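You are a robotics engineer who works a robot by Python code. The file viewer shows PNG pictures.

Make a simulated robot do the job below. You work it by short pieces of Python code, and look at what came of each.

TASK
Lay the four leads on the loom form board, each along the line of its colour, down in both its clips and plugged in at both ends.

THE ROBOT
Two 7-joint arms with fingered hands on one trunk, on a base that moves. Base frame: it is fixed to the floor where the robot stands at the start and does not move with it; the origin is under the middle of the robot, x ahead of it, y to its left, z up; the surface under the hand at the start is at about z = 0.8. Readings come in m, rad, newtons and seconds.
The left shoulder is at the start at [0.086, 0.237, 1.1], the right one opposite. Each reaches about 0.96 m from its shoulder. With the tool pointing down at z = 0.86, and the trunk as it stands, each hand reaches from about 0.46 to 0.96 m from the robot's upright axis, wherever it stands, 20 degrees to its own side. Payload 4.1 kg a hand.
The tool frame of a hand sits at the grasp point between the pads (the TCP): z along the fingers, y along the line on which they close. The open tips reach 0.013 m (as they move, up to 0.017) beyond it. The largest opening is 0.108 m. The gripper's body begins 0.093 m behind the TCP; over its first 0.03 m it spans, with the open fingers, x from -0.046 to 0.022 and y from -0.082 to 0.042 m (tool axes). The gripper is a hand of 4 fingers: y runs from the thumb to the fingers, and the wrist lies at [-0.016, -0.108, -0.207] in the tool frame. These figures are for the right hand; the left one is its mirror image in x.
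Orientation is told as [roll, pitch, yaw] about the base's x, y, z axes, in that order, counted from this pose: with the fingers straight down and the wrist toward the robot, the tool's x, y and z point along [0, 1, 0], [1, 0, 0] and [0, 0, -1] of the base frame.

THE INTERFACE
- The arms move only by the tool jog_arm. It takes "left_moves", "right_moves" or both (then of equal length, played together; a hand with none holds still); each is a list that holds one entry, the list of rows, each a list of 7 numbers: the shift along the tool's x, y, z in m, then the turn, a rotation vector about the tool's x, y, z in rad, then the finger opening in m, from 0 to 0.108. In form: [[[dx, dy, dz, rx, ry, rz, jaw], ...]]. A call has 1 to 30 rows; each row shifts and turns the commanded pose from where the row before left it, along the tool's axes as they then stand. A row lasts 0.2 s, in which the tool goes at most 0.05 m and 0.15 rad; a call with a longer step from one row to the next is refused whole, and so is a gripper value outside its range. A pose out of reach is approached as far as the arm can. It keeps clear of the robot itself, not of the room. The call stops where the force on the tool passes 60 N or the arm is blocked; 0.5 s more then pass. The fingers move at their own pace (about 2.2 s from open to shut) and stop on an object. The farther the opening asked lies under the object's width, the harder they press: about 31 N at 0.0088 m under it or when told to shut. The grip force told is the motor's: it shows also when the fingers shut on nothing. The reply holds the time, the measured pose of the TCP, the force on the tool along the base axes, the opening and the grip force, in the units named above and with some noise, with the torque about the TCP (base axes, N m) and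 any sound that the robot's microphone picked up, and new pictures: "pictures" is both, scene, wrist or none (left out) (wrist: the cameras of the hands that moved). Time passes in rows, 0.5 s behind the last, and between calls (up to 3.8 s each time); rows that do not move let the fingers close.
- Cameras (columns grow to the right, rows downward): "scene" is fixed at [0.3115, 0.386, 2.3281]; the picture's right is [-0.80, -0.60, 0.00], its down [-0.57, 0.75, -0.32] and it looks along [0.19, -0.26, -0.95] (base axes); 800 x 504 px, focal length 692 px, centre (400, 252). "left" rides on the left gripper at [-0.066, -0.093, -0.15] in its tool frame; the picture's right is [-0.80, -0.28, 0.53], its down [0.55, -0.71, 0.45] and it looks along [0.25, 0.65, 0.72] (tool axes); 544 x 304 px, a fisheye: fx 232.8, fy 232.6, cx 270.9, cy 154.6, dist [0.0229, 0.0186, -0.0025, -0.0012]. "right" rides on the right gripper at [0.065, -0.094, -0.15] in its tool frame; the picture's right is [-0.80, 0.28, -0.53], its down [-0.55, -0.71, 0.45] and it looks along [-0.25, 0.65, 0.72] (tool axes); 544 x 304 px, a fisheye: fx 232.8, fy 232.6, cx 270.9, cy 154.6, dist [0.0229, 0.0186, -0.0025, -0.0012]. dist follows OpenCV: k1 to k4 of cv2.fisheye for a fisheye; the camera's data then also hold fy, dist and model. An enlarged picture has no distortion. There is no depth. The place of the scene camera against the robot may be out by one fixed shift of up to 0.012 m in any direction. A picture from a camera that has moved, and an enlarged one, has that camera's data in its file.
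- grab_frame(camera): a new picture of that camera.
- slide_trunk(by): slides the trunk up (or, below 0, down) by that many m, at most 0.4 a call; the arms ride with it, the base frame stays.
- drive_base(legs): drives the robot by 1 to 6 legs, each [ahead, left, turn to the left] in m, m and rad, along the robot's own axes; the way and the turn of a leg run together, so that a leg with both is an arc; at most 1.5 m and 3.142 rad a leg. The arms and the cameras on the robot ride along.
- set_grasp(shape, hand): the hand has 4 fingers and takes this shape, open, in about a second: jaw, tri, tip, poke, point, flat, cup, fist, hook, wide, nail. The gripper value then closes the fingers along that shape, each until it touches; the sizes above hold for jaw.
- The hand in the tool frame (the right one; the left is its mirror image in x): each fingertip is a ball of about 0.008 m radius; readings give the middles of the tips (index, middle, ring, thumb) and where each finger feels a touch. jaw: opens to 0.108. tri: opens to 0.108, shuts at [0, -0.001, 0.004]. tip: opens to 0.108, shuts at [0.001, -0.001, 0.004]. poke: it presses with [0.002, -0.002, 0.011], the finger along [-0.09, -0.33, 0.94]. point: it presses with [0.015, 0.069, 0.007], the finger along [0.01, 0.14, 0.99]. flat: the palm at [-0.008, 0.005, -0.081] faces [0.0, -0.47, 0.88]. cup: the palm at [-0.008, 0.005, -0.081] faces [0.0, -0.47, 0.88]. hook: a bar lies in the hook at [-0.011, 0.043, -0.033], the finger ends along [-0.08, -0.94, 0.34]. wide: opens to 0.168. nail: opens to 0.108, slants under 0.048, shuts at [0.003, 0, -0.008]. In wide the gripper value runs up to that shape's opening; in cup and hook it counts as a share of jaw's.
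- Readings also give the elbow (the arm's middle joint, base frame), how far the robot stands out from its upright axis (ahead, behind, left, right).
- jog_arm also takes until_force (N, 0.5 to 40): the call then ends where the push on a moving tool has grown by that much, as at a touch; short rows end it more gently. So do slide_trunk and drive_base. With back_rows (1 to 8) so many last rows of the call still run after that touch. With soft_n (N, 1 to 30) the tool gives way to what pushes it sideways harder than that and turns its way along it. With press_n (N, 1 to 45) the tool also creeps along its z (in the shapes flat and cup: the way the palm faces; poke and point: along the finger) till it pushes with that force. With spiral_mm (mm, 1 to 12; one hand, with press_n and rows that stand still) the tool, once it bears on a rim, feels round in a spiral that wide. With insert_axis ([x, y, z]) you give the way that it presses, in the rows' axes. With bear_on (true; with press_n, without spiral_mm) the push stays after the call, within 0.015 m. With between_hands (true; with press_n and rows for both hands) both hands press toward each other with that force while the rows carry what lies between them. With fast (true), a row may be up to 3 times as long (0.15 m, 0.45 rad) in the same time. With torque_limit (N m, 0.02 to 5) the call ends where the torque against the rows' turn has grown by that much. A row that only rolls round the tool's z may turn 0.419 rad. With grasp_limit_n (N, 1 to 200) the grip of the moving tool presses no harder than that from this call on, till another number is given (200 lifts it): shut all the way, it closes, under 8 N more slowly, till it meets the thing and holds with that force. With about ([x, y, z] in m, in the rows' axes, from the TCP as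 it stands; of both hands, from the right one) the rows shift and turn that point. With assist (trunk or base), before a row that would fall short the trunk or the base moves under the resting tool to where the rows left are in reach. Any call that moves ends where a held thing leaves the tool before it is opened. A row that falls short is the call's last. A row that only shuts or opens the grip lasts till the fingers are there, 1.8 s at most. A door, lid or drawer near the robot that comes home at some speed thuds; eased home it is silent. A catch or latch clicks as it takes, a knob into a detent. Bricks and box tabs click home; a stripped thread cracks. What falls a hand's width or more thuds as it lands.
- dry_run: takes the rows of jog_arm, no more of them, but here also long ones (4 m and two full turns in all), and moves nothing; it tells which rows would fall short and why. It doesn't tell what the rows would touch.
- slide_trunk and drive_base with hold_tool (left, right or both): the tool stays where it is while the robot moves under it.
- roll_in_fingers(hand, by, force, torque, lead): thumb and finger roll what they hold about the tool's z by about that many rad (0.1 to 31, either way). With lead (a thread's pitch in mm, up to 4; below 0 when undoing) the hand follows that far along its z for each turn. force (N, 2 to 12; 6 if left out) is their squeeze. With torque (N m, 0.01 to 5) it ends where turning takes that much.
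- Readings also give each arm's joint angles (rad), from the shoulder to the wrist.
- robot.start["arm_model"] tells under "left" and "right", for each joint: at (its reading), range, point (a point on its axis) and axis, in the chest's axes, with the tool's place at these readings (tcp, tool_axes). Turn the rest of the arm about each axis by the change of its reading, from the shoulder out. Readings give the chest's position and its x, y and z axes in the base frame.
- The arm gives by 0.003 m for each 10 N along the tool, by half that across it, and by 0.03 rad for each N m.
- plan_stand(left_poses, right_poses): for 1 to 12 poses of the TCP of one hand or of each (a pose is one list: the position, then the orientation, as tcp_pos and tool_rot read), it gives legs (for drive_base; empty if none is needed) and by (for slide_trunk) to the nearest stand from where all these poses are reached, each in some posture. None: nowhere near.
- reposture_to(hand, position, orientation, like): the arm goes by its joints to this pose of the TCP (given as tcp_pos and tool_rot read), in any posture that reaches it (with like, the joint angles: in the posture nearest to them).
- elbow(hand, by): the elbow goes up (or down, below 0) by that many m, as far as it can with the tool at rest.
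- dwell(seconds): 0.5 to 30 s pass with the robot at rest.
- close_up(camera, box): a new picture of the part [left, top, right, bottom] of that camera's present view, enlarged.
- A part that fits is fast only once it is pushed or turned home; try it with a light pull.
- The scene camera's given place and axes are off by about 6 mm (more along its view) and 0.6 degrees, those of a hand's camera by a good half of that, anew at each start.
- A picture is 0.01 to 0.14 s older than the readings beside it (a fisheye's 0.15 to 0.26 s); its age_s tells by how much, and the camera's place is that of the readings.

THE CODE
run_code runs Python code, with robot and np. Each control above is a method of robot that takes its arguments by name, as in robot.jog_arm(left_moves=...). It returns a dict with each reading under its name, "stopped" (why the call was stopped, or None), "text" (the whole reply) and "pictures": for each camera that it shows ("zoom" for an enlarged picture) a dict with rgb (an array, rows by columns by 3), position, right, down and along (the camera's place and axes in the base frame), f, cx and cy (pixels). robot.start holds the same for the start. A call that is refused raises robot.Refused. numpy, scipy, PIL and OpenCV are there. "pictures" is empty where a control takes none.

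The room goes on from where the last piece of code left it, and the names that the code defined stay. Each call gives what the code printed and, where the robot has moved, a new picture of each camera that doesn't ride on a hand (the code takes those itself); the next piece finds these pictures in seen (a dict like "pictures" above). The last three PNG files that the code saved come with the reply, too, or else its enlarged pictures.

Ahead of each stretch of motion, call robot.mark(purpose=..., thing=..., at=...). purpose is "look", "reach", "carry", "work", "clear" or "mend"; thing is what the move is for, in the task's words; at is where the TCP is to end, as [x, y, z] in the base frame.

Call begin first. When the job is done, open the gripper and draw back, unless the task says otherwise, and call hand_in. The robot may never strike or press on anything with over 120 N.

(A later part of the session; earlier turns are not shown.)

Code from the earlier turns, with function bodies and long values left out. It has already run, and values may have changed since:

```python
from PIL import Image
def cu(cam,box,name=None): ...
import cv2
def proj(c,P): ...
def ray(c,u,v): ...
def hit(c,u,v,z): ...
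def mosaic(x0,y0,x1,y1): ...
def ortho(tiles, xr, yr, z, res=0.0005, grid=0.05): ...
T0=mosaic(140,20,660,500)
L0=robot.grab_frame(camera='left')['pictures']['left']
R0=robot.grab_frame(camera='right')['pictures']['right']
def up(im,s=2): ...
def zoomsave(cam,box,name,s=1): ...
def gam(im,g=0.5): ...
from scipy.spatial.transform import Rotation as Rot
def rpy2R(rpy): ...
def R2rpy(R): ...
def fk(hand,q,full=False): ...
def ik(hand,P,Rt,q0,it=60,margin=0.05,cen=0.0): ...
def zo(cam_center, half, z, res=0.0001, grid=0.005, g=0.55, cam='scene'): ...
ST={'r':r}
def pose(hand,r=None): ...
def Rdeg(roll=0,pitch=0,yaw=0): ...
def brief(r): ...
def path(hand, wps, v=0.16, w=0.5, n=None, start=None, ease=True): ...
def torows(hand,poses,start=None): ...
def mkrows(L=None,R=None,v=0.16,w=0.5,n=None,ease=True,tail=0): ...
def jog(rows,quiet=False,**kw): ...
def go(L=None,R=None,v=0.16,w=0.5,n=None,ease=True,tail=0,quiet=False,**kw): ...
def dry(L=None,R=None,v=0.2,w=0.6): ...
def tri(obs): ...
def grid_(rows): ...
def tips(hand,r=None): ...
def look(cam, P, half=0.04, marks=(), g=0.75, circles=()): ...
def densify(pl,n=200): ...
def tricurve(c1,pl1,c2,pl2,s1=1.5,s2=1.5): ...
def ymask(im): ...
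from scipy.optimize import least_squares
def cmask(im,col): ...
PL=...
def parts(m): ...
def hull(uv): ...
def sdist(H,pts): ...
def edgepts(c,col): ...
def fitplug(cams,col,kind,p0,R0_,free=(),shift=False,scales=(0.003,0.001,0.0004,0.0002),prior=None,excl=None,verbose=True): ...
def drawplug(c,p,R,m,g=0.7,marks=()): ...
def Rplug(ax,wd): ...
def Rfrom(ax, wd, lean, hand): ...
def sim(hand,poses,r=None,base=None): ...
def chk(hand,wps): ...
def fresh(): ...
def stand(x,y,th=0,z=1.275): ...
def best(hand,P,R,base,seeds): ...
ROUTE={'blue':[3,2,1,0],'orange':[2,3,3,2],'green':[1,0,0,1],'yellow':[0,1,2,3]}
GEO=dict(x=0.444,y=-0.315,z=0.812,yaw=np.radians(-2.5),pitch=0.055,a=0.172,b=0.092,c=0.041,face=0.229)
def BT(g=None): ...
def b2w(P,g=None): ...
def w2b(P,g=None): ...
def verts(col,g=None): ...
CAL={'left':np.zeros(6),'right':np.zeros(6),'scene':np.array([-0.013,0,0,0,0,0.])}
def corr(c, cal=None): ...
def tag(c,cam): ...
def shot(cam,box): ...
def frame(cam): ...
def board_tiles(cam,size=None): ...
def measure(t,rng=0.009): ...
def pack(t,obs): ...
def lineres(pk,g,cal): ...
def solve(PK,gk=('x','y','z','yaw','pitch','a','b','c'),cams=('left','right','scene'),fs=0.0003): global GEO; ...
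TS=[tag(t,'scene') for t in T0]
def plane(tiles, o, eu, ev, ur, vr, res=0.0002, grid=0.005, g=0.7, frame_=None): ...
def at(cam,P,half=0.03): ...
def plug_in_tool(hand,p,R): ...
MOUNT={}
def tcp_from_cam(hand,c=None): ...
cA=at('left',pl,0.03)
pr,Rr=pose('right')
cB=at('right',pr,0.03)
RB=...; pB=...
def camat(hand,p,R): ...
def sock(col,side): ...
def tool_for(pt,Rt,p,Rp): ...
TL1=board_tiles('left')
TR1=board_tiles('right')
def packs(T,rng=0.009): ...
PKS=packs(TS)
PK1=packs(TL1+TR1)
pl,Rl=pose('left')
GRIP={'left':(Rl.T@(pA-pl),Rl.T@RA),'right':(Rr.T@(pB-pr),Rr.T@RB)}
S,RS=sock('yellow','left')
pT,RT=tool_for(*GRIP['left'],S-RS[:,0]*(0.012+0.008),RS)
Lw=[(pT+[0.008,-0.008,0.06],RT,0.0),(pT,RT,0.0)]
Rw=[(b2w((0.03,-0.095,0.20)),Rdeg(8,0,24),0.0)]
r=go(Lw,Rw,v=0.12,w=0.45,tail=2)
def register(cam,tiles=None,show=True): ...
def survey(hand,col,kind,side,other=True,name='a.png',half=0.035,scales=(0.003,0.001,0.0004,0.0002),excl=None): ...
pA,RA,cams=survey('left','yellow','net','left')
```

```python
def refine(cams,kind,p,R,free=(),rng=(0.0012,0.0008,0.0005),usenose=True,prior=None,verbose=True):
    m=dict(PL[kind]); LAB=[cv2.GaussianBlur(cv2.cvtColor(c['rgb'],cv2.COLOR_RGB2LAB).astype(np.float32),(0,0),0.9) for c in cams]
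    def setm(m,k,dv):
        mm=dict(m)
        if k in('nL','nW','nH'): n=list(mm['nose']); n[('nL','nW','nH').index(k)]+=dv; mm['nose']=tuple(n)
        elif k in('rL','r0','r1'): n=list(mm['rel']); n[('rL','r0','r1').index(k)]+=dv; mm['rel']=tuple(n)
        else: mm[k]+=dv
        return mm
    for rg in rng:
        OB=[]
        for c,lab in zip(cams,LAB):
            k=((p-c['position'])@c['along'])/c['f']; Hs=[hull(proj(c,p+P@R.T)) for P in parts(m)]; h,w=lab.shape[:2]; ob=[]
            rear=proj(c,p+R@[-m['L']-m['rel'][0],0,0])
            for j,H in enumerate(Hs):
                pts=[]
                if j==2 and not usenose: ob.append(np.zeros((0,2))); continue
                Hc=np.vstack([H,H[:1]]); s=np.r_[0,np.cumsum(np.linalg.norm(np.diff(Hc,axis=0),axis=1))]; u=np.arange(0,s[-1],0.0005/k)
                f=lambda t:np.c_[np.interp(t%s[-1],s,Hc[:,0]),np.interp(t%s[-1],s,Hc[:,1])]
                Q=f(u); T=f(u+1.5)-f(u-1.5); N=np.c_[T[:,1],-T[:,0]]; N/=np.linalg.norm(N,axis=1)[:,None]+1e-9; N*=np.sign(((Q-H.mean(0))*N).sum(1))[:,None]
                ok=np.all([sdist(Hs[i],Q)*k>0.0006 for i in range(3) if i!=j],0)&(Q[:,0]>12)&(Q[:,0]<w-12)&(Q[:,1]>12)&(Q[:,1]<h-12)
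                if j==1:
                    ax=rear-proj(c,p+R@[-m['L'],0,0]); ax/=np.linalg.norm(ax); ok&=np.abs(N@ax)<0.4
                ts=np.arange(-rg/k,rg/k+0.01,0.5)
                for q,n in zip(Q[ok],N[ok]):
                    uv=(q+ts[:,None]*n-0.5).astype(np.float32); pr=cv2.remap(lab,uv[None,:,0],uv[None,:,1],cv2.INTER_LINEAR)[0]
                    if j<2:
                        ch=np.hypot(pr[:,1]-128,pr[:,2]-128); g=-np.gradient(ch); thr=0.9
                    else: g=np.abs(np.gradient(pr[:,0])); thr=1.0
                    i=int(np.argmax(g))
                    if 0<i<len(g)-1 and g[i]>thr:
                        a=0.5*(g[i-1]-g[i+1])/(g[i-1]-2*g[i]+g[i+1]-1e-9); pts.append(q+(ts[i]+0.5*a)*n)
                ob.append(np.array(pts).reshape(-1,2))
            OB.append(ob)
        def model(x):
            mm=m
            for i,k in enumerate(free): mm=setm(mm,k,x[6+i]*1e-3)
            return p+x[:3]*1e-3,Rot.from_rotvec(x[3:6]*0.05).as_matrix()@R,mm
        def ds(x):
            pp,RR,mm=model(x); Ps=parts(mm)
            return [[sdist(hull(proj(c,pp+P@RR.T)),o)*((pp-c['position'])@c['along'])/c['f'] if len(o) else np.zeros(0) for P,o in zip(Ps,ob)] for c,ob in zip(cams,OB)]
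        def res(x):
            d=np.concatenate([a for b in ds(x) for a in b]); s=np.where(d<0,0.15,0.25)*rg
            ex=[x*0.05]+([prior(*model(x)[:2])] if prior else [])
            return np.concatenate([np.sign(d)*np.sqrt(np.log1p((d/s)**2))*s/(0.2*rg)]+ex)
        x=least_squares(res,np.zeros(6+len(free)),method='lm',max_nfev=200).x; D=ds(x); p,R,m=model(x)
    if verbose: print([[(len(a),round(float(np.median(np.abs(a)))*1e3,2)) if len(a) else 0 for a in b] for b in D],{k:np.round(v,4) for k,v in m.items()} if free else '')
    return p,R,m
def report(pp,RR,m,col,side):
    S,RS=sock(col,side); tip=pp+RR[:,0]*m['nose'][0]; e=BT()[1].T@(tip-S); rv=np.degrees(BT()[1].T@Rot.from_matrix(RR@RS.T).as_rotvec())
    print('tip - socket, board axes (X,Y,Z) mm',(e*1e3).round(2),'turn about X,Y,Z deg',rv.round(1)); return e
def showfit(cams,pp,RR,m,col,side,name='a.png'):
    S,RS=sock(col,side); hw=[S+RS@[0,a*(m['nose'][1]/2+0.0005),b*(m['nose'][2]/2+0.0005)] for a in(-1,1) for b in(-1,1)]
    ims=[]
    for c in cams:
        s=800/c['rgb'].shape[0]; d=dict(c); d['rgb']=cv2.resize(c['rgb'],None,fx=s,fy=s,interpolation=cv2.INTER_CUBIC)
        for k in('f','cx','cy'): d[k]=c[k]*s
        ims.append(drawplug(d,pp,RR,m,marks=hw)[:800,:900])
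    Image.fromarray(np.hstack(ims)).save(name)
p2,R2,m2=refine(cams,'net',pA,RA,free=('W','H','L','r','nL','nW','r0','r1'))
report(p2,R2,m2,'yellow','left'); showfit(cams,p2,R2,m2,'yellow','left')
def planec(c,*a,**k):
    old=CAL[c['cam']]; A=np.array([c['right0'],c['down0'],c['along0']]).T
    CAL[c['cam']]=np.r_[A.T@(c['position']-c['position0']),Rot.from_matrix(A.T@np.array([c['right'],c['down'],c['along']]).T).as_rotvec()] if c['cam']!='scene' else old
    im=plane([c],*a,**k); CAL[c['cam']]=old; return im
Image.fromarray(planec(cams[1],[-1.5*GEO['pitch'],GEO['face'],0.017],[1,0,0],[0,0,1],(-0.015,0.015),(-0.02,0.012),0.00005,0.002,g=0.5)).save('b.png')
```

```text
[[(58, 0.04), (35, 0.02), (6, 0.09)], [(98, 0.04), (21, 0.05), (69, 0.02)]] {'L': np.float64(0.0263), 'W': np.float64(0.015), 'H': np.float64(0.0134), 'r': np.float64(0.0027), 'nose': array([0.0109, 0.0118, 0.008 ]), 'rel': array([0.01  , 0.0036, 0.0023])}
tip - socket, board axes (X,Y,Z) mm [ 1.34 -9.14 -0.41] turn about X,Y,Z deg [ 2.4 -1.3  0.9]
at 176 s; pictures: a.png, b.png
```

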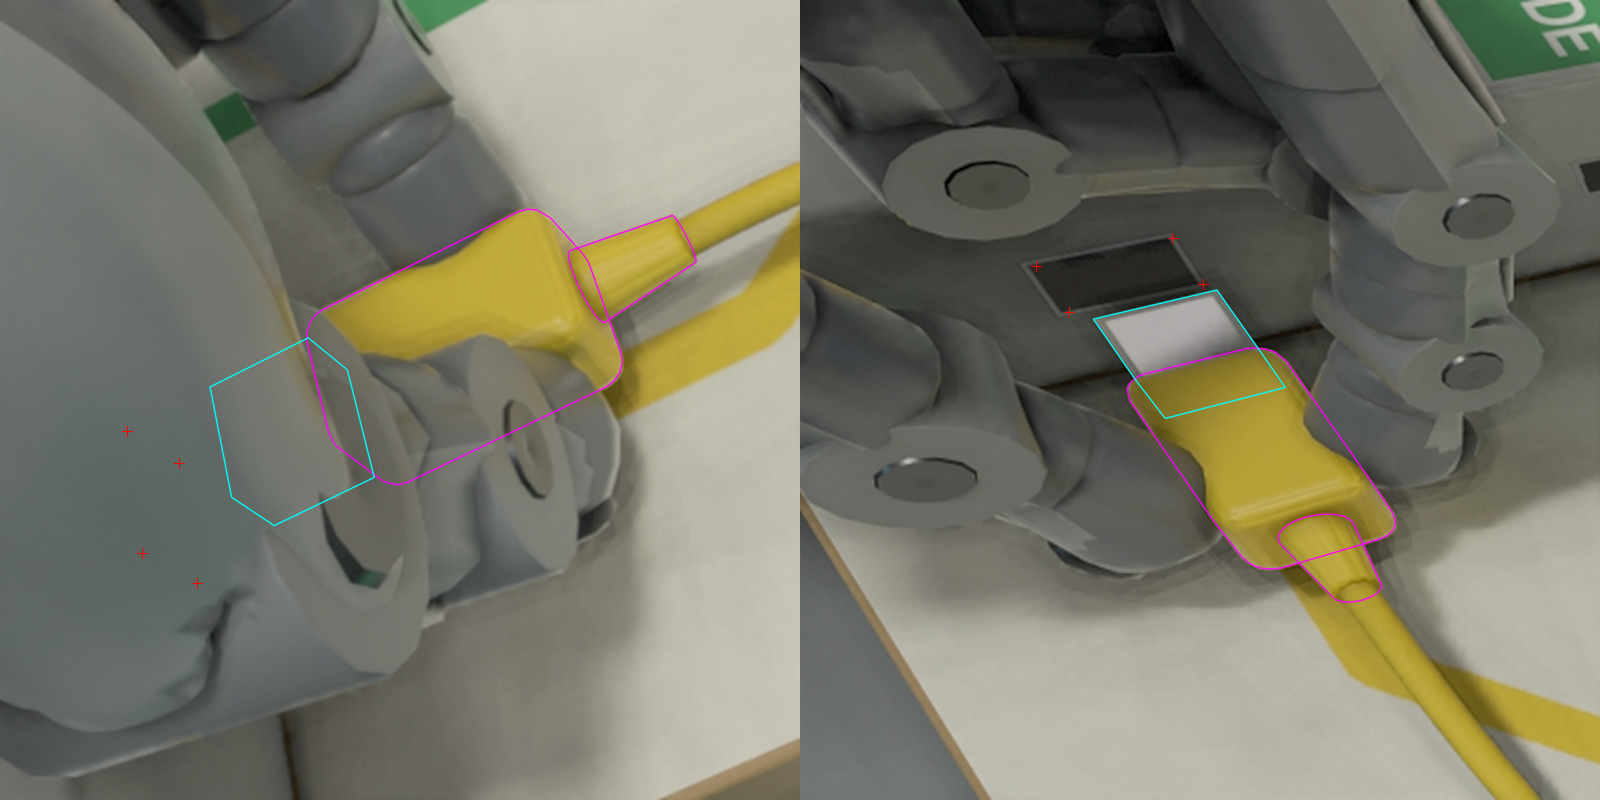

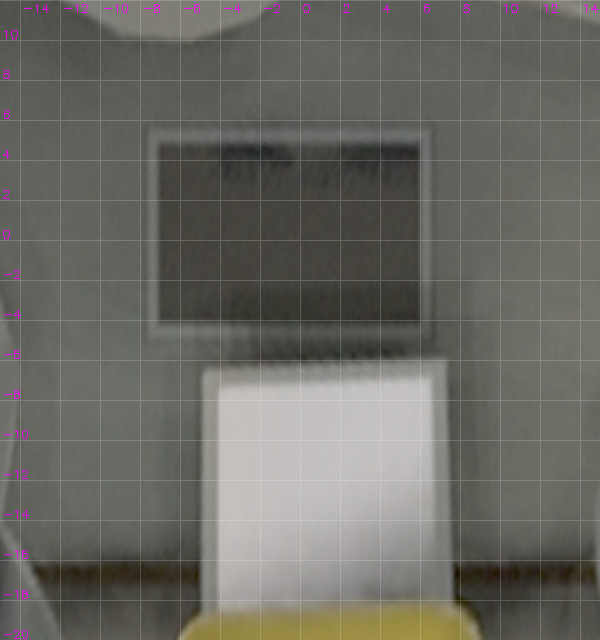

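```python
PL['net']=dict(L=0.0262,W=0.015,H=0.0133,r=0.0026,nose=(0.011,0.0118,0.008),rel=(0.010,0.0036,0.0023))
SP=0.0552
def sock(col,side):
    k=ROUTE[col][0 if side=='left' else 3]; s=1 if side=='left' else -1; o,Rb=BT()
    return b2w([(k-1.5)*SP,s*GEO['face'],0.0171]),Rplug(Rb@[0,s,0],Rb@[1,0,0])
def survey(hand,col,kind,side,other=True,name='a.png',half=0.033,coarse=False,free=(),usenose=True):
    p,R=pose(hand); pp=p+R@GRIP[hand][0]; RR=R@GRIP[hand][1]; cams=[]
    for cam in [hand]+([{'left':'right','right':'left'}[hand]] if other is True else list(other or [])):
        k=register(cam) if cam!='scene' else CAL['scene']; cams.append(corr(at(cam,pp-0.006*RR[:,0],half),k))
    pri=(lambda a,b:np.array([(R[:,1]@(a-0.015*b[:,0]-p))/(0.004 if len(cams)>1 else 0.0005)]))
    if coarse: pp,RR,m,_=fitplug(cams,col,kind,pp,RR,prior=pri,verbose=False)
    pp,RR,m=refine(cams,kind,pp,RR,rng=(0.002,0.0012,0.0008,0.0005,0.0004),prior=pri,free=free,usenose=usenose)
    if free: PL[kind]=m
    e=report(pp,RR,m,col,side); GRIP[hand]=(R.T@(pp-p),R.T@RR); showfit(cams,pp,RR,m,col,side,name); ST['cams']=cams
    return pp,RR
def aim(hand,col,kind,side,gap):
    S,RS=sock(col,side); return tool_for(*GRIP[hand],S-RS[:,0]*(PL[kind]['nose'][0]+gap),RS)
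p,R=pose('left'); GRIP['left']=(R.T@(p2-p),R.T@R2)
pT,RT=aim('left','yellow','net','left',0.0025); print(pT-p)
robot.mark(purpose='work',thing='yellow lead plug into the left NETWORK socket',at=[float(x) for x in aim('left','yellow','net','left',-0.011)[0]])
r=go(L=[(pT,RT,0.0)],v=0.015,w=0.1,tail=2)
pA,RA=survey('left','yellow','net','left')
```

```text
[-0.00175617  0.00688561  0.00157913]
t=177.7 stopped=None
 l p=[ 0.3713 -0.1045  0.8355] rpy=[-7.8 -2.8 -0.3] F=[-0.9, 0.3, -0.7] w=0.0129 g=20.0 q=[ 0.8   1.09 -1.6   2.13  0.03 -1.    1.87]
 r p=[ 0.4733 -0.4116  1.0128] rpy=[ 8.1 -0.2 23.9] F=[0.0, 0.4, 0.1] w=0.0123 g=22.2 q=[ 1.11  0.97 -1.04  1.73 -1.97  0.98 -2.5 ]
  * left_touch: [[-0.001, 0.008, 0.0034], -, -, [-0.0014, -0.0071, 0.003]]
  * right_touch: [[0.001, 0.0072, 0.0034], -, -, [0.0001, -0.0079, 0.0024]]
  * left joints allow a turn about the tool's z of: [6.109, -1.571]
  * stops so far: 1
left registered on 195 pts, median 0.05 [ 0.2 -1.   1.1 -5.   0.7  1. ]
right registered on 347 pts, median 0.04 [-0.6  1.4 -1.7  0.5  3.1  2.9]
[[(55, 0.04), (35, 0.02), (5, 0.09)], [(96, 0.04), (17, 0.05), (66, 0.02)]] 
tip - socket, board axes (X,Y,Z) mm [ 0.26 -1.98  0.09] turn about X,Y,Z deg [ 0.1 -0.5  0.5]
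at 178 s; pictures: scene, a.png
```

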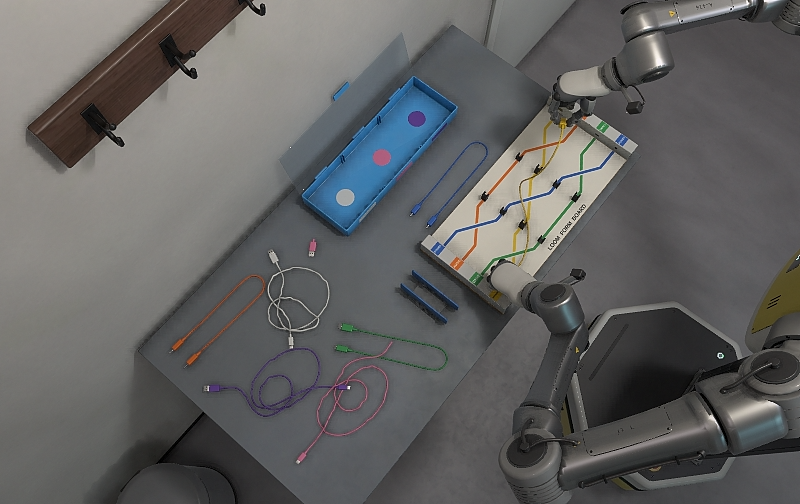

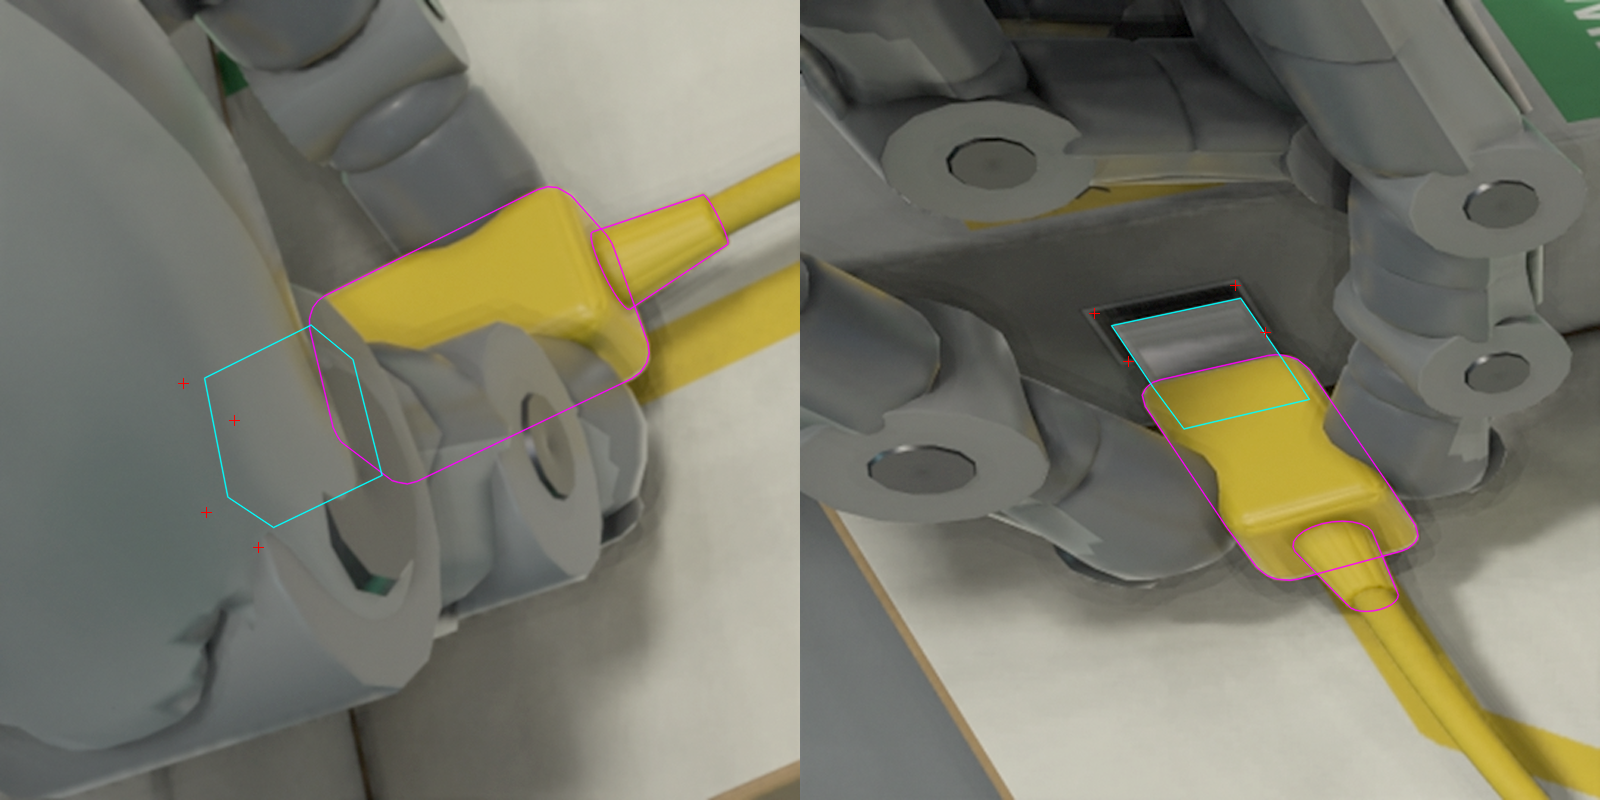

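```python
def push(hand,col,side,dist,lat=(0,0),force=10,step=0.002,**kw):
    p,R=pose(hand); S,RS=sock(col,side); Rb=BT()[1]; n=int(np.ceil(abs(dist)/step)); d=R.T@RS[:,0]*dist/n
    rows=[[*d,0,0,0,0.0] for _ in range(n)]; l=R.T@Rb@np.array([lat[0],0,lat[1]])
    rows[0][:3]=list(d*0.5+l); rows[-1][:3]=list(d*1.5)
    r=jog({hand:[[float(x) for x in q] for q in rows]},until_force=force,**kw)
    print('moved (board axes) mm',(Rb.T@(pose(hand)[0]-p)*1e3).round(1)); return r
r=push('left','yellow','left',0.016,lat=(-0.0004,0),force=10)
pA,RA=survey('left','yellow','net','left',usenose=False)
```

```text
t=180.0 stopped=stopped in row 8 (left hand): the force on the tool changed by as much as was asked; the commanded pose now lies on the row's line, as far along as the tool got
 l p=[ 0.372  -0.0956  0.835 ] rpy=[-8.3 -2.5 -0.7] F=[1.3, -1.0, -1.1] w=0.0129 g=20.1 q=[ 0.81  1.12 -1.62  2.13  0.02 -0.96  1.88]
 r p=[ 0.4716 -0.4121  1.0122] rpy=[ 8.1 -0.2 23.9] F=[-0.1, 0.2, -0.2] w=0.0123 g=22.0 q=[ 1.1   0.97 -1.04  1.73 -1.98  0.98 -2.5 ]
  * left_touch: [[-0.0007, 0.0077, 0.0023], -, -, [-0.0004, -0.0068, 0.0034]]
  * right_touch: [[0.0013, 0.0076, 0.004], -, -, [0.0004, -0.0083, 0.0017]]
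  * left joints allow a turn about the tool's z of: [6.109, -1.571]
  * stops so far: 1
  * stopped in row 8 (left hand): the force on the tool changed by as much as was asked; the commanded pose now lies on the row's line, as far along as the tool got
moved (board axes) mm [ 0.3  8.9 -0.5]
left registered on 213 pts, median 0.04 [ 0.1 -1.6  1.5 -4.2 -0.1  2.3]
right registered on 350 pts, median 0.04 [-1.   1.5 -1.9 -0.2  0.3  0. ]
[[(57, 0.05), (35, 0.02), 0], [(98, 0.05), (19, 0.11), 0]] 
tip - socket, board axes (X,Y,Z) mm [-0.37  8.38  1.04] turn about X,Y,Z deg [ 0.9 -0.3 -0.5]
at 180 s; pictures: scene, a.png
```

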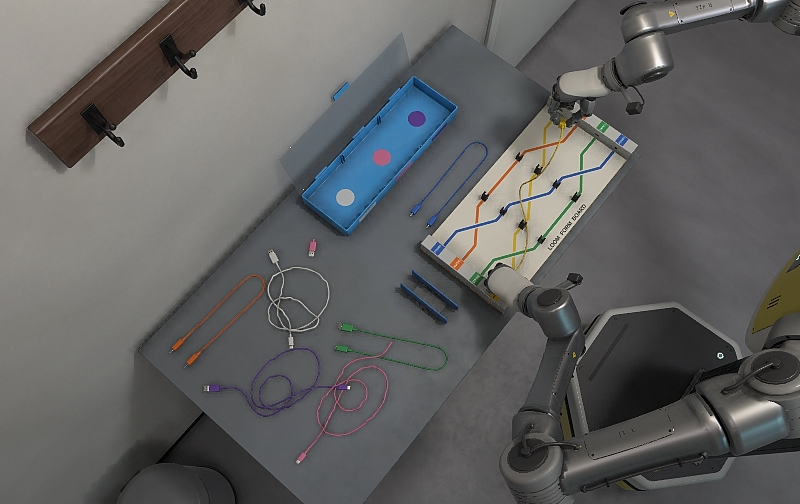

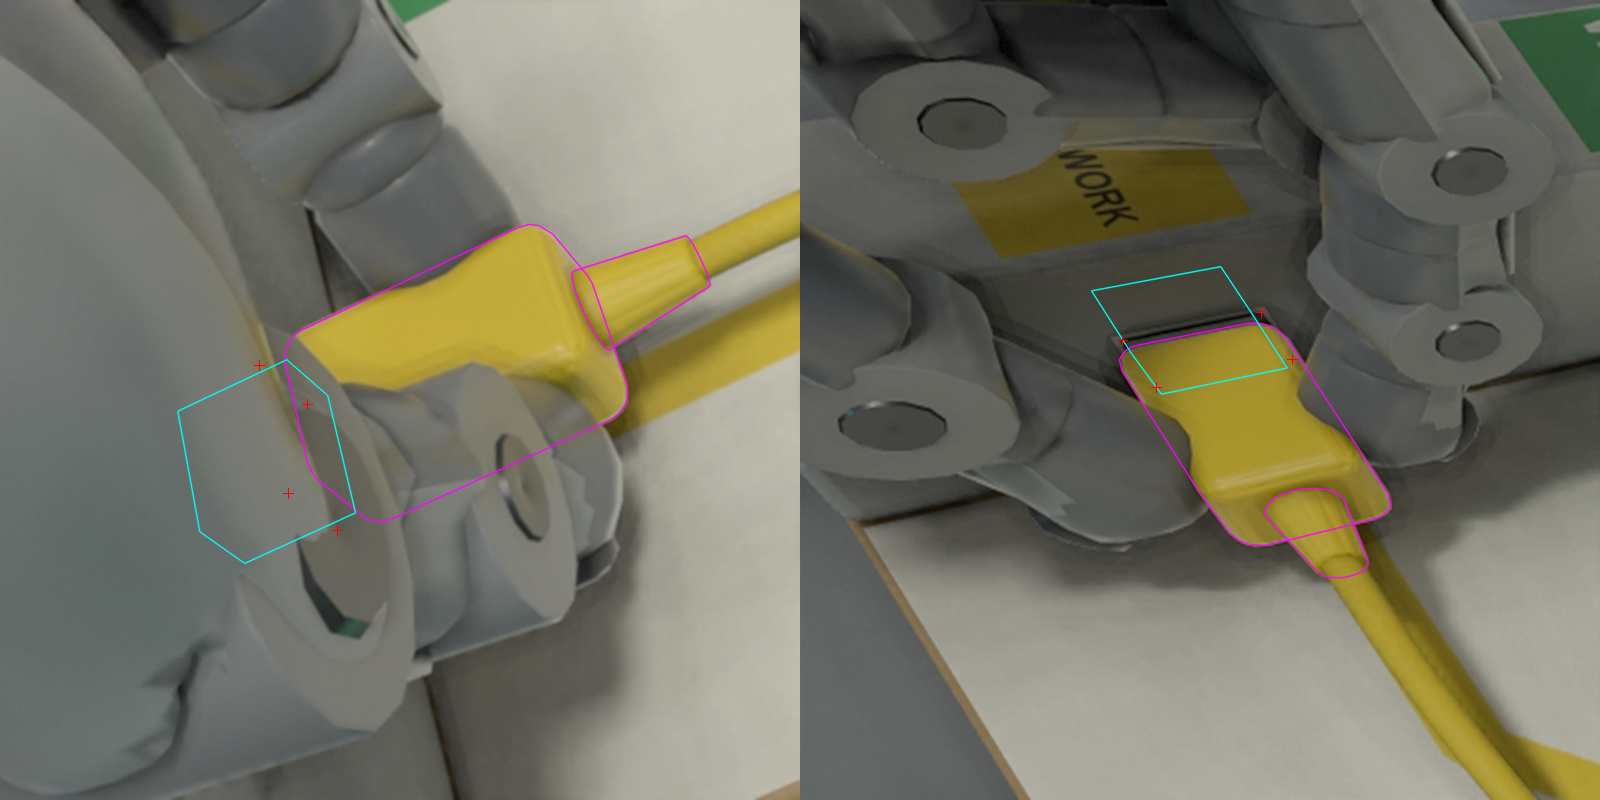

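```python
def press(hand,col,side,n=18,rows=5,**kw):
    p,R=pose(hand); S,RS=sock(col,side); ax=[float(x) for x in R.T@RS[:,0]]
    r=jog({hand:[[0,0,0,0,0,0,0.0]]*rows},press_n=n,insert_axis=ax,**kw)
    print('moved (board axes) mm',(BT()[1].T@(pose(hand)[0]-p)*1e3).round(1),r.get(hand+'_mean force')); return r
r=press('left','yellow','left',18)
pA,RA=survey('left','yellow','net','left',usenose=False)
```

```text
t=181.5 stopped=None
 l p=[ 0.3709 -0.091   0.8357] rpy=[-8.1 -2.7 -0.7] F=[0.0, -16.3, -1.8] w=0.0128 g=20.2 q=[ 0.8   1.13 -1.61  2.13  0.01 -0.95  1.88]
 r p=[ 0.4728 -0.4148  1.0126] rpy=[ 8.2 -0.3 23.9] F=[1.1, -0.3, -0.7] w=0.0123 g=21.4 q=[ 1.1   0.97 -1.04  1.73 -1.98  0.98 -2.5 ]
  * left_touch: [[-0.0011, 0.0078, 0.0033], -, -, [-0.0013, -0.0063, 0.0028]]
  * right_touch: [[0.0008, 0.0077, 0.0036], -, -, [-0.0004, -0.0081, 0.0013]]
  * left joints allow a turn about the tool's z of: [6.109, -1.571]
  * heard: snap
  * stops so far: 1
moved (board axes) mm [-1.3  4.6  0.7] [0.01, -11.88, -0.31]
left registered on 217 pts, median 0.04 [ 0.1 -1.2  0.9 -3.6  2.8  2.9]
right registered on 357 pts, median 0.04 [-0.2  1.  -2.6 -0.5  2.9  1.5]
[[(61, 0.04), (35, 0.02), 0], [(91, 0.06), (17, 0.06), 0]] 
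tip - socket, board axes (X,Y,Z) mm [-0.21 10.84  0.8 ] turn about X,Y,Z deg [-1.3 -0.7 -0.5]
at 182 s; pictures: scene, a.png
```

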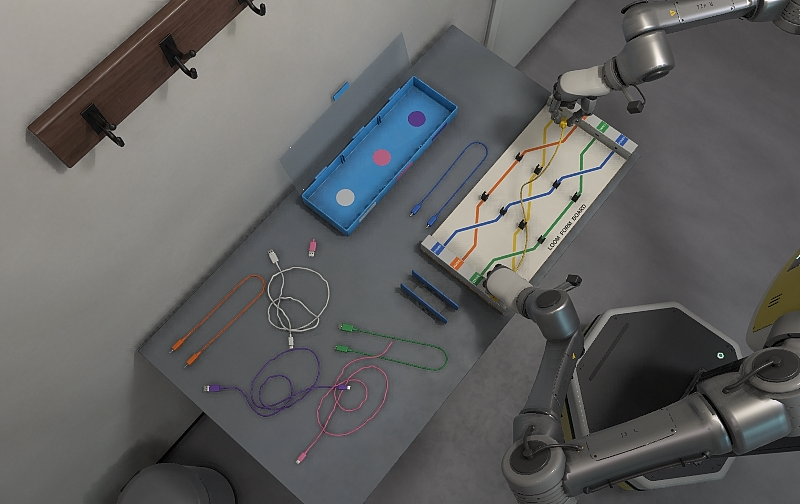

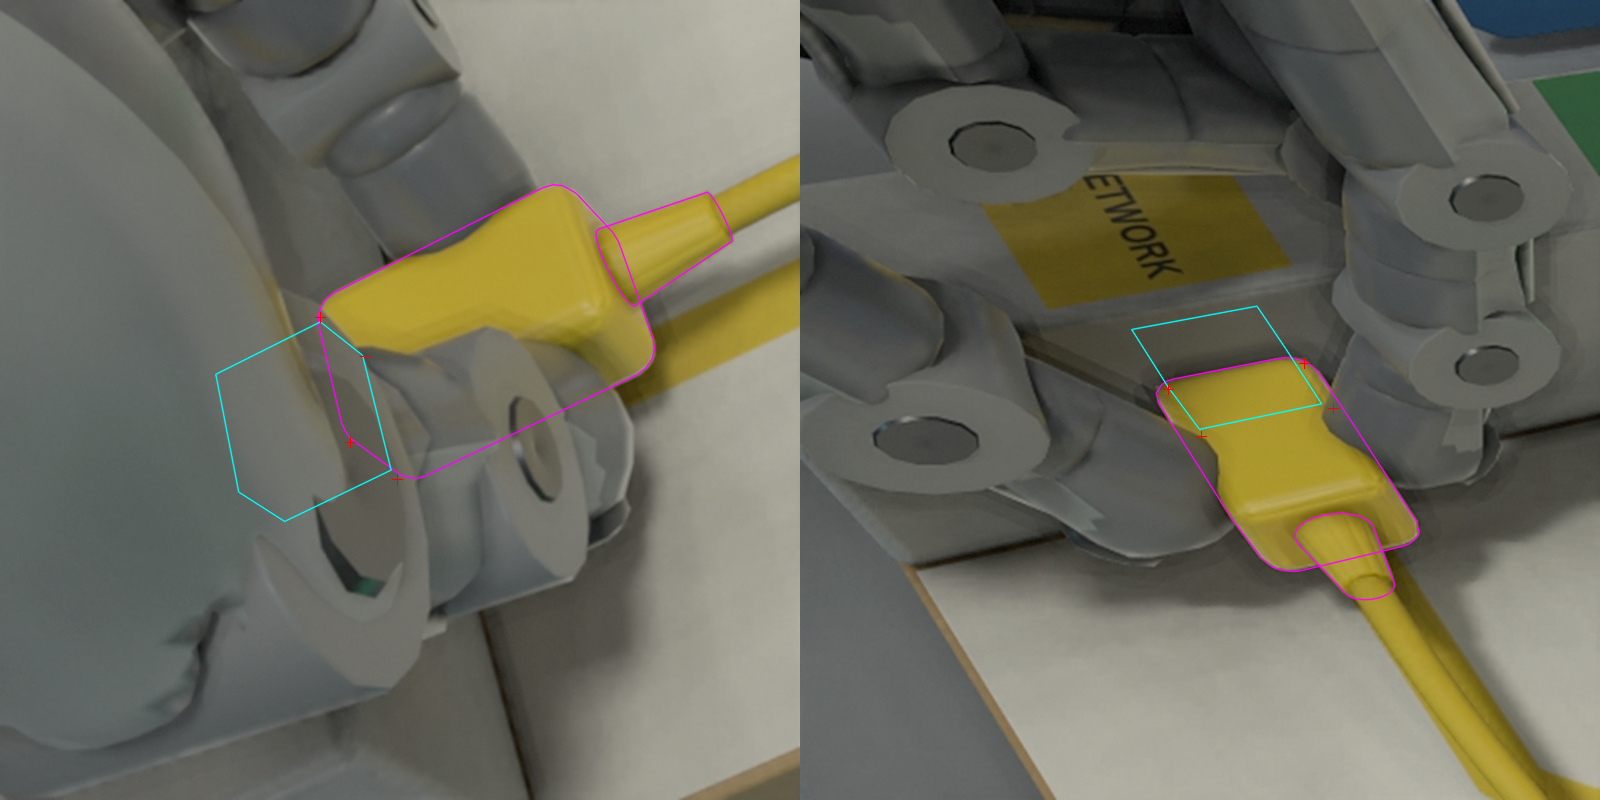

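```python
def tug(hand,col,side,force=3.0,dist=0.004):
    p,R=pose(hand); S,RS=sock(col,side); d=-R.T@RS[:,0]*0.001
    r=jog({hand:[[float(x) for x in (*d,0,0,0,0.0)]]*int(round(dist/0.001))},until_force=force)
    print('moved (board axes) mm',(BT()[1].T@(pose(hand)[0]-p)*1e3).round(1)); return r
r=fresh(); print(r['left_mean force'],r['left_tcp_pos'])
r=tug('left','yellow','left')
pA,RA=survey('left','yellow','net','left',usenose=False)
```

```text
[0.16, -17.13, -1.23] [0.3709, -0.091, 0.8358]
t=183.0 stopped=stopped in row 2 (left hand): the force on the tool changed by as much as was asked; the commanded pose now lies on the row's line, as far along as the tool got
 l p=[ 0.3724 -0.0918  0.8357] rpy=[-8.5 -2.6 -0.9] F=[-0.3, -4.2, -0.3] w=0.0129 g=20.1 q=[ 0.8   1.13 -1.6   2.12  0.02 -0.94  1.87]
 r p=[ 0.4722 -0.412   1.0124] rpy=[ 8.1 -0.2 23.9] F=[-0.3, -0.1, -0.5] w=0.0123 g=22.2 q=[ 1.1   0.97 -1.04  1.73 -1.98  0.98 -2.5 ]
  * left_touch: [[-0.0007, 0.0082, 0.0037], -, -, [-0.0006, -0.0069, 0.0032]]
  * right_touch: [[0.0001, 0.0068, 0.0037], -, -, [-0.0003, -0.0079, 0.0024]]
  * left joints allow a turn about the tool's z of: [6.109, -1.571]
  * stops so far: 1
  * stopped in row 2 (left hand): the force on the tool changed by as much as was asked; the commanded pose now lies on the row's line, as far along as the tool got
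moved (board axes) mm [ 1.5 -0.7 -0.1]
left registered on 206 pts, median 0.04 [-0.4 -1.8  1.6 -7.8  2.5  1.9]
right registered on 354 pts, median 0.04 [-0.9  0.8 -1.1  0.5  1.4  2.4]
[[(57, 0.04), (35, 0.02), 0], [(100, 0.05), (18, 0.1), 0]] 
tip - socket, board axes (X,Y,Z) mm [-0.17 10.83  0.83] turn about X,Y,Z deg [-1.1 -0.7 -0.3]
at 183 s; pictures: scene, a.png
```

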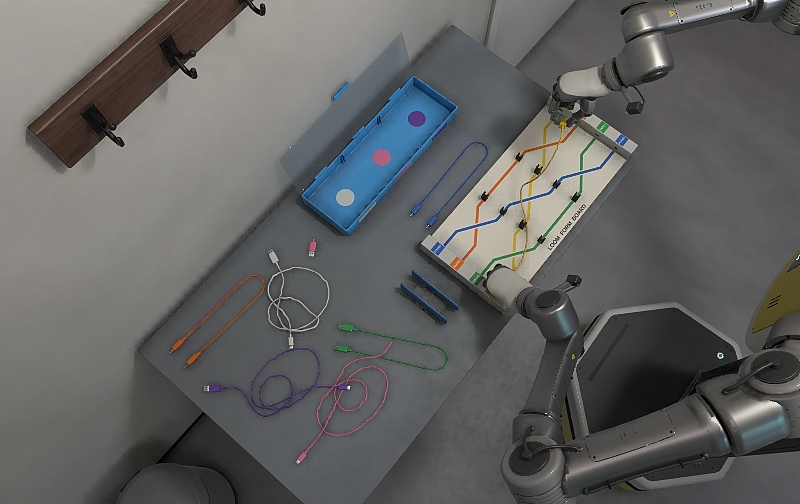

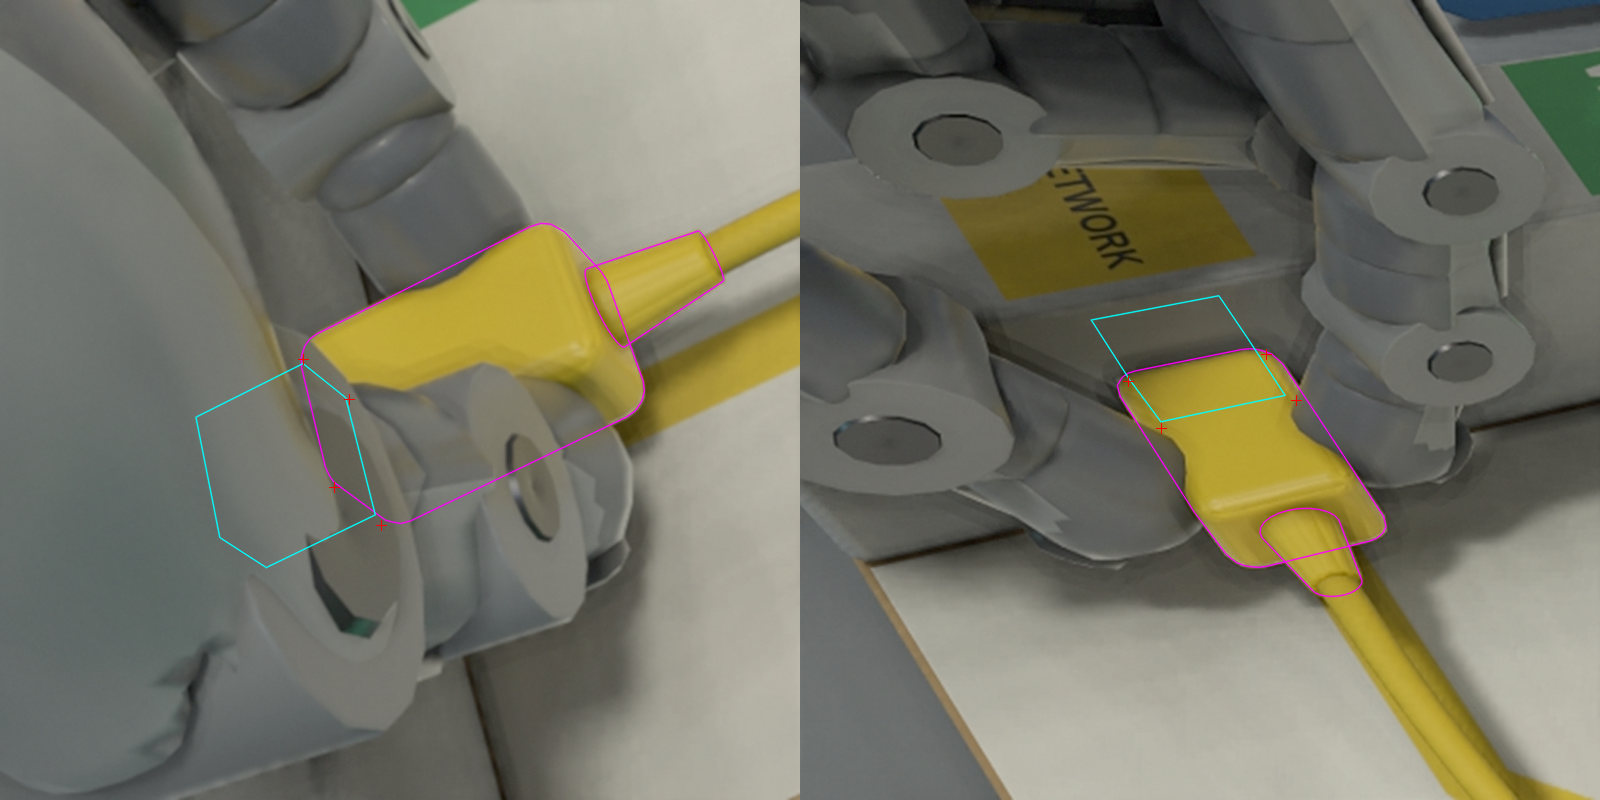

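```python
def ease(hand,col,side,d):
    p,R=pose(hand); S,RS=sock(col,side); v=-R.T@RS[:,0]*d/2
    r=jog({hand:[[float(x) for x in (*v,0,0,0,0.0)]]*2+[[0,0,0,0,0,0,0.0]]*2})
    print('moved (board axes) mm',(BT()[1].T@(pose(hand)[0]-p)*1e3).round(1),'mean force',r.get(hand+'_mean force')); return r
r=ease('left','yellow','left',0.0018)
pA,RA=survey('left','yellow','net','left',usenose=False)
def boardview(cam,name=None,z=0.002,res=0.0004,xr=(-0.14,0.14),yr=(-0.27,0.27),tiles=None):
    T=tiles or board_tiles(cam,110); im=plane(T,[0,0,z],[0,-1,0],[1,0,0],(-yr[1],-yr[0]),xr,res,0.02,g=0.85)
    if name: Image.fromarray(im).save(name)
    return im
Image.fromarray(np.vstack([boardview('right',res=0.0005),boardview('scene',res=0.0005)])).save('b.png')
```

```text
t=184.3 stopped=None
 l p=[ 0.3724 -0.092   0.8355] rpy=[-7.8 -2.7 -0.4] F=[1.3, -1.4, -0.6] w=0.0124 g=19.8 q=[ 0.8   1.12 -1.61  2.13  0.02 -0.97  1.87]
 r p=[ 0.4722 -0.412   1.0124] rpy=[ 8.1 -0.2 23.9] F=[0.1, 0.2, -0.9] w=0.0123 g=22.4 q=[ 1.1   0.97 -1.04  1.73 -1.98  0.98 -2.5 ]
  * left_touch: [[-0.0011, 0.0087, 0.0034], -, -, [-0.0007, -0.0073, 0.003]]
  * right_touch: [[0.0009, 0.0077, 0.0038], -, -, [-0.0001, -0.0085, 0.0026]]
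  * left joints allow a turn about the tool's z of: [6.109, -1.571]
  * stops so far: 1
moved (board axes) mm [ 0.  -0.2 -0.2] mean force [0.27, -1.71, -0.38]
left registered on 227 pts, median 0.04 [ 0.8 -1.1 -0.1 -5.4  2.3  3.3]
right registered on 352 pts, median 0.04 [-0.7  1.  -1.3  0.4  1.6  2.7]
[[(59, 0.03), (35, 0.02), 0], [(96, 0.04), (17, 0.1), 0]] 
tip - socket, board axes (X,Y,Z) mm [-0.16 10.74  0.8 ] turn about X,Y,Z deg [-0.4 -1.1 -0. ]
at 184 s; pictures: scene, a.png, b.png
```

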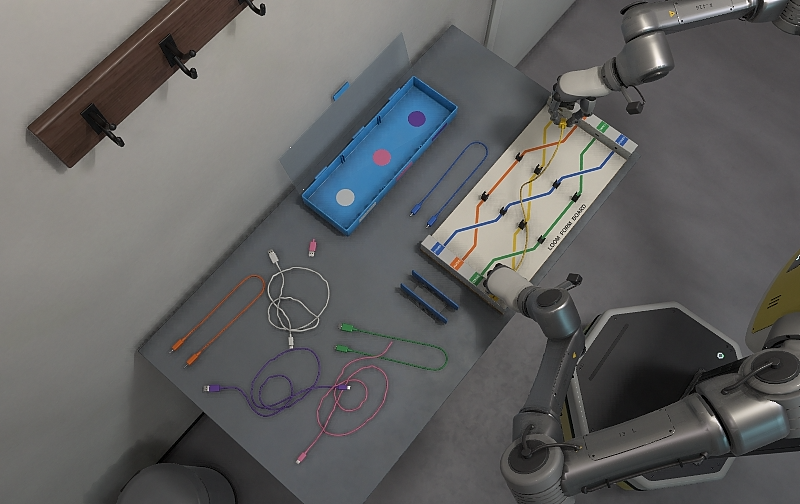

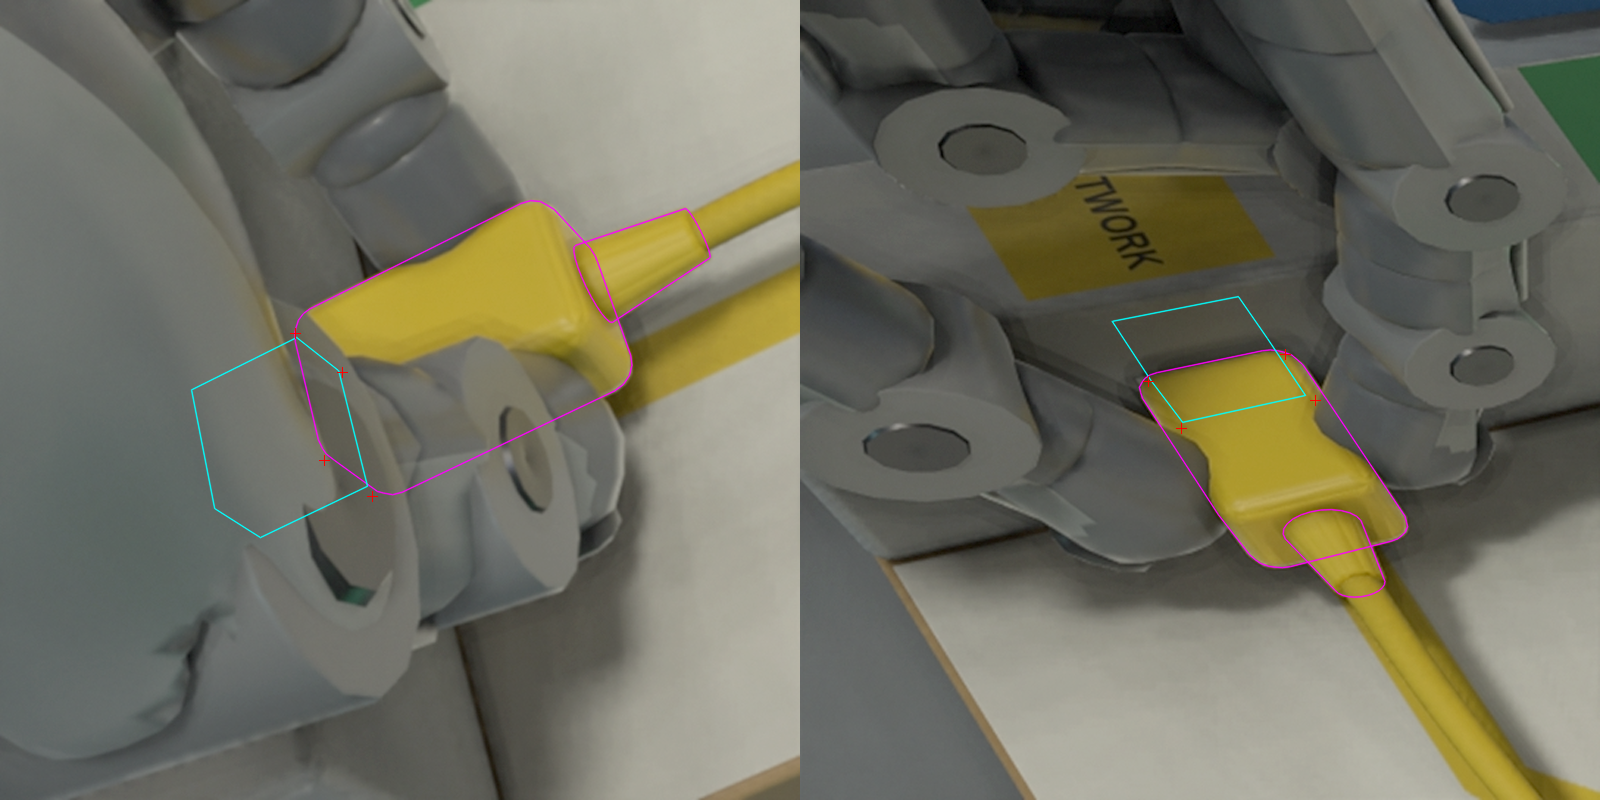

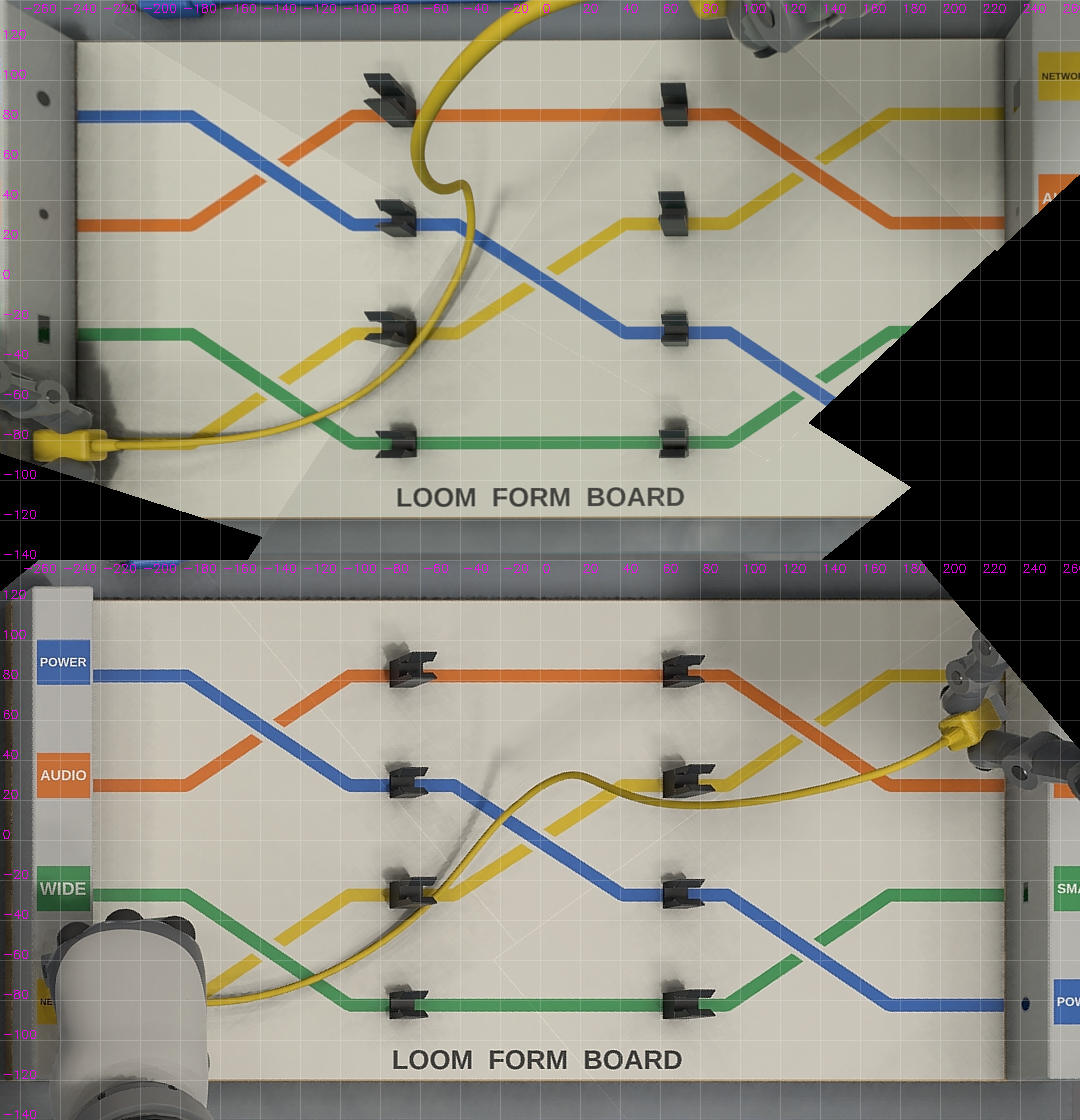

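```python
r=tug('left','yellow','left',force=4.0,dist=0.006)
pA,RA=survey('left','yellow','net','left',usenose=False)
def trace(col,pts,z=0.803):
    # scene-frame guide points -> refined centre line in the first pictures
    D=densify(pts,300); out=[]
    for i,q in enumerate(D):
        t=D[min(i+1,299)]-D[max(i-1,0)]; t/=np.linalg.norm(t); n=np.array([-t[1],t[0]]); s=np.arange(-0.006,0.006,0.0002)
        P=np.c_[q+s[:,None]*n,np.full(len(s),z)]
        for T in T0:
            uv=proj(T,P)
            if uv.min()>2 and uv[:,0].max()<797 and uv[:,1].max()<501:
                if 'm'+col not in T: T['m'+col]=cmask(T['rgb'],col)
                m=T['m'+col][uv[:,1].astype(int),uv[:,0].astype(int)]
                if 12<m.sum()<26: out.append(np.r_[q+s[m>0].mean()*n,m.sum()*0.0002])
                break
    out=np.array(out); C=np.vstack([pts[0],out[3:-3:4,:2],pts[-1]])
    print(col,'length %.4f'%np.linalg.norm(np.diff(C,axis=0),axis=1).sum(),'dia %.4f'%np.median(out[:,2]))
trace('yellow',np.array([(0.778,0.333),(0.765,0.28),(0.748,0.22),(0.728,0.165),(0.715,0.14),(0.697,0.132),(0.679,0.145),(0.678,0.172),(0.70,0.22),(0.725,0.28),(0.738,0.348)]))
trace('orange',np.array([(0.884,0.424),(0.878,0.35),(0.872,0.28),(0.868,0.24),(0.858,0.222),(0.84,0.217),(0.822,0.227),(0.817,0.25),(0.822,0.31),(0.829,0.38),(0.835,0.428)]))
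trace('blue',np.array([(0.658,-0.156),(0.657,-0.23),(0.657,-0.31),(0.656,-0.35),(0.647,-0.368),(0.63,-0.374),(0.612,-0.365),(0.604,-0.34),(0.606,-0.28),(0.608,-0.21),(0.61,-0.155)]))
for col in ROUTE:
    V=verts(col); V[0,1]=0.1975; V[-1,1]=-0.1975; W=V[[0,2,3,4,5,7]].copy(); W[1:5,1]=[0.074,0.062,-0.062,-0.074]
    print(col,'painted %.3f'%np.linalg.norm(np.diff(V,axis=0),axis=1).sum(),'taut %.3f'%np.linalg.norm(np.diff(W,axis=0),axis=1).sum())
```

```text
t=185.7 stopped=stopped in row 4 (left hand): the force on the tool changed by as much as was asked; the commanded pose now lies on the row's line, as far along as the tool got
 l p=[ 0.3726 -0.0914  0.8359] rpy=[-7.8 -2.7 -0.4] F=[-0.7, 1.7, -0.3] w=0.0124 g=19.9 q=[ 0.8   1.12 -1.6   2.13  0.02 -0.97  1.87]
 r p=[ 0.4721 -0.4115  1.0125] rpy=[ 8.1 -0.2 23.9] F=[0.2, -0.4, -0.6] w=0.0123 g=22.2 q=[ 1.1   0.97 -1.04  1.73 -1.98  0.98 -2.5 ]
  * left_touch: [[-0.0009, 0.0081, 0.0025], -, -, [-0.0008, -0.0068, 0.0026]]
  * right_touch: [[0.0012, 0.0068, 0.0033], -, -, [0.0001, -0.0083, 0.0018]]
  * left joints allow a turn about the tool's z of: [6.109, -1.571]
  * stops so far: 1
  * stopped in row 4 (left hand): the force on the tool changed by as much as was asked; the commanded pose now lies on the row's line, as far along as the tool got
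moved (board axes) mm [0.2 0.6 0.4]
left registered on 221 pts, median 0.05 [ 1.7 -0.2  0.8 -4.8  0.5  1.6]
right registered on 356 pts, median 0.04 [-0.6 -0.4 -0.7 -0.1  2.5  1.6]
[[(54, 0.03), (35, 0.02), 0], [(99, 0.06), (20, 0.1), 0]] 
tip - socket, board axes (X,Y,Z) mm [-0.22 10.7   1.02] turn about X,Y,Z deg [ 0.9 -0.8  0.7]
yellow length 0.4616 dia 0.0040
orange length 0.4458 dia 0.0040
blue length 0.4599 dia 0.0038
blue painted 0.445 taut 0.430
orange painted 0.429 taut 0.418
green painted 0.429 taut 0.418
yellow painted 0.445 taut 0.430
at 186 s; pictures: scene, a.png
```

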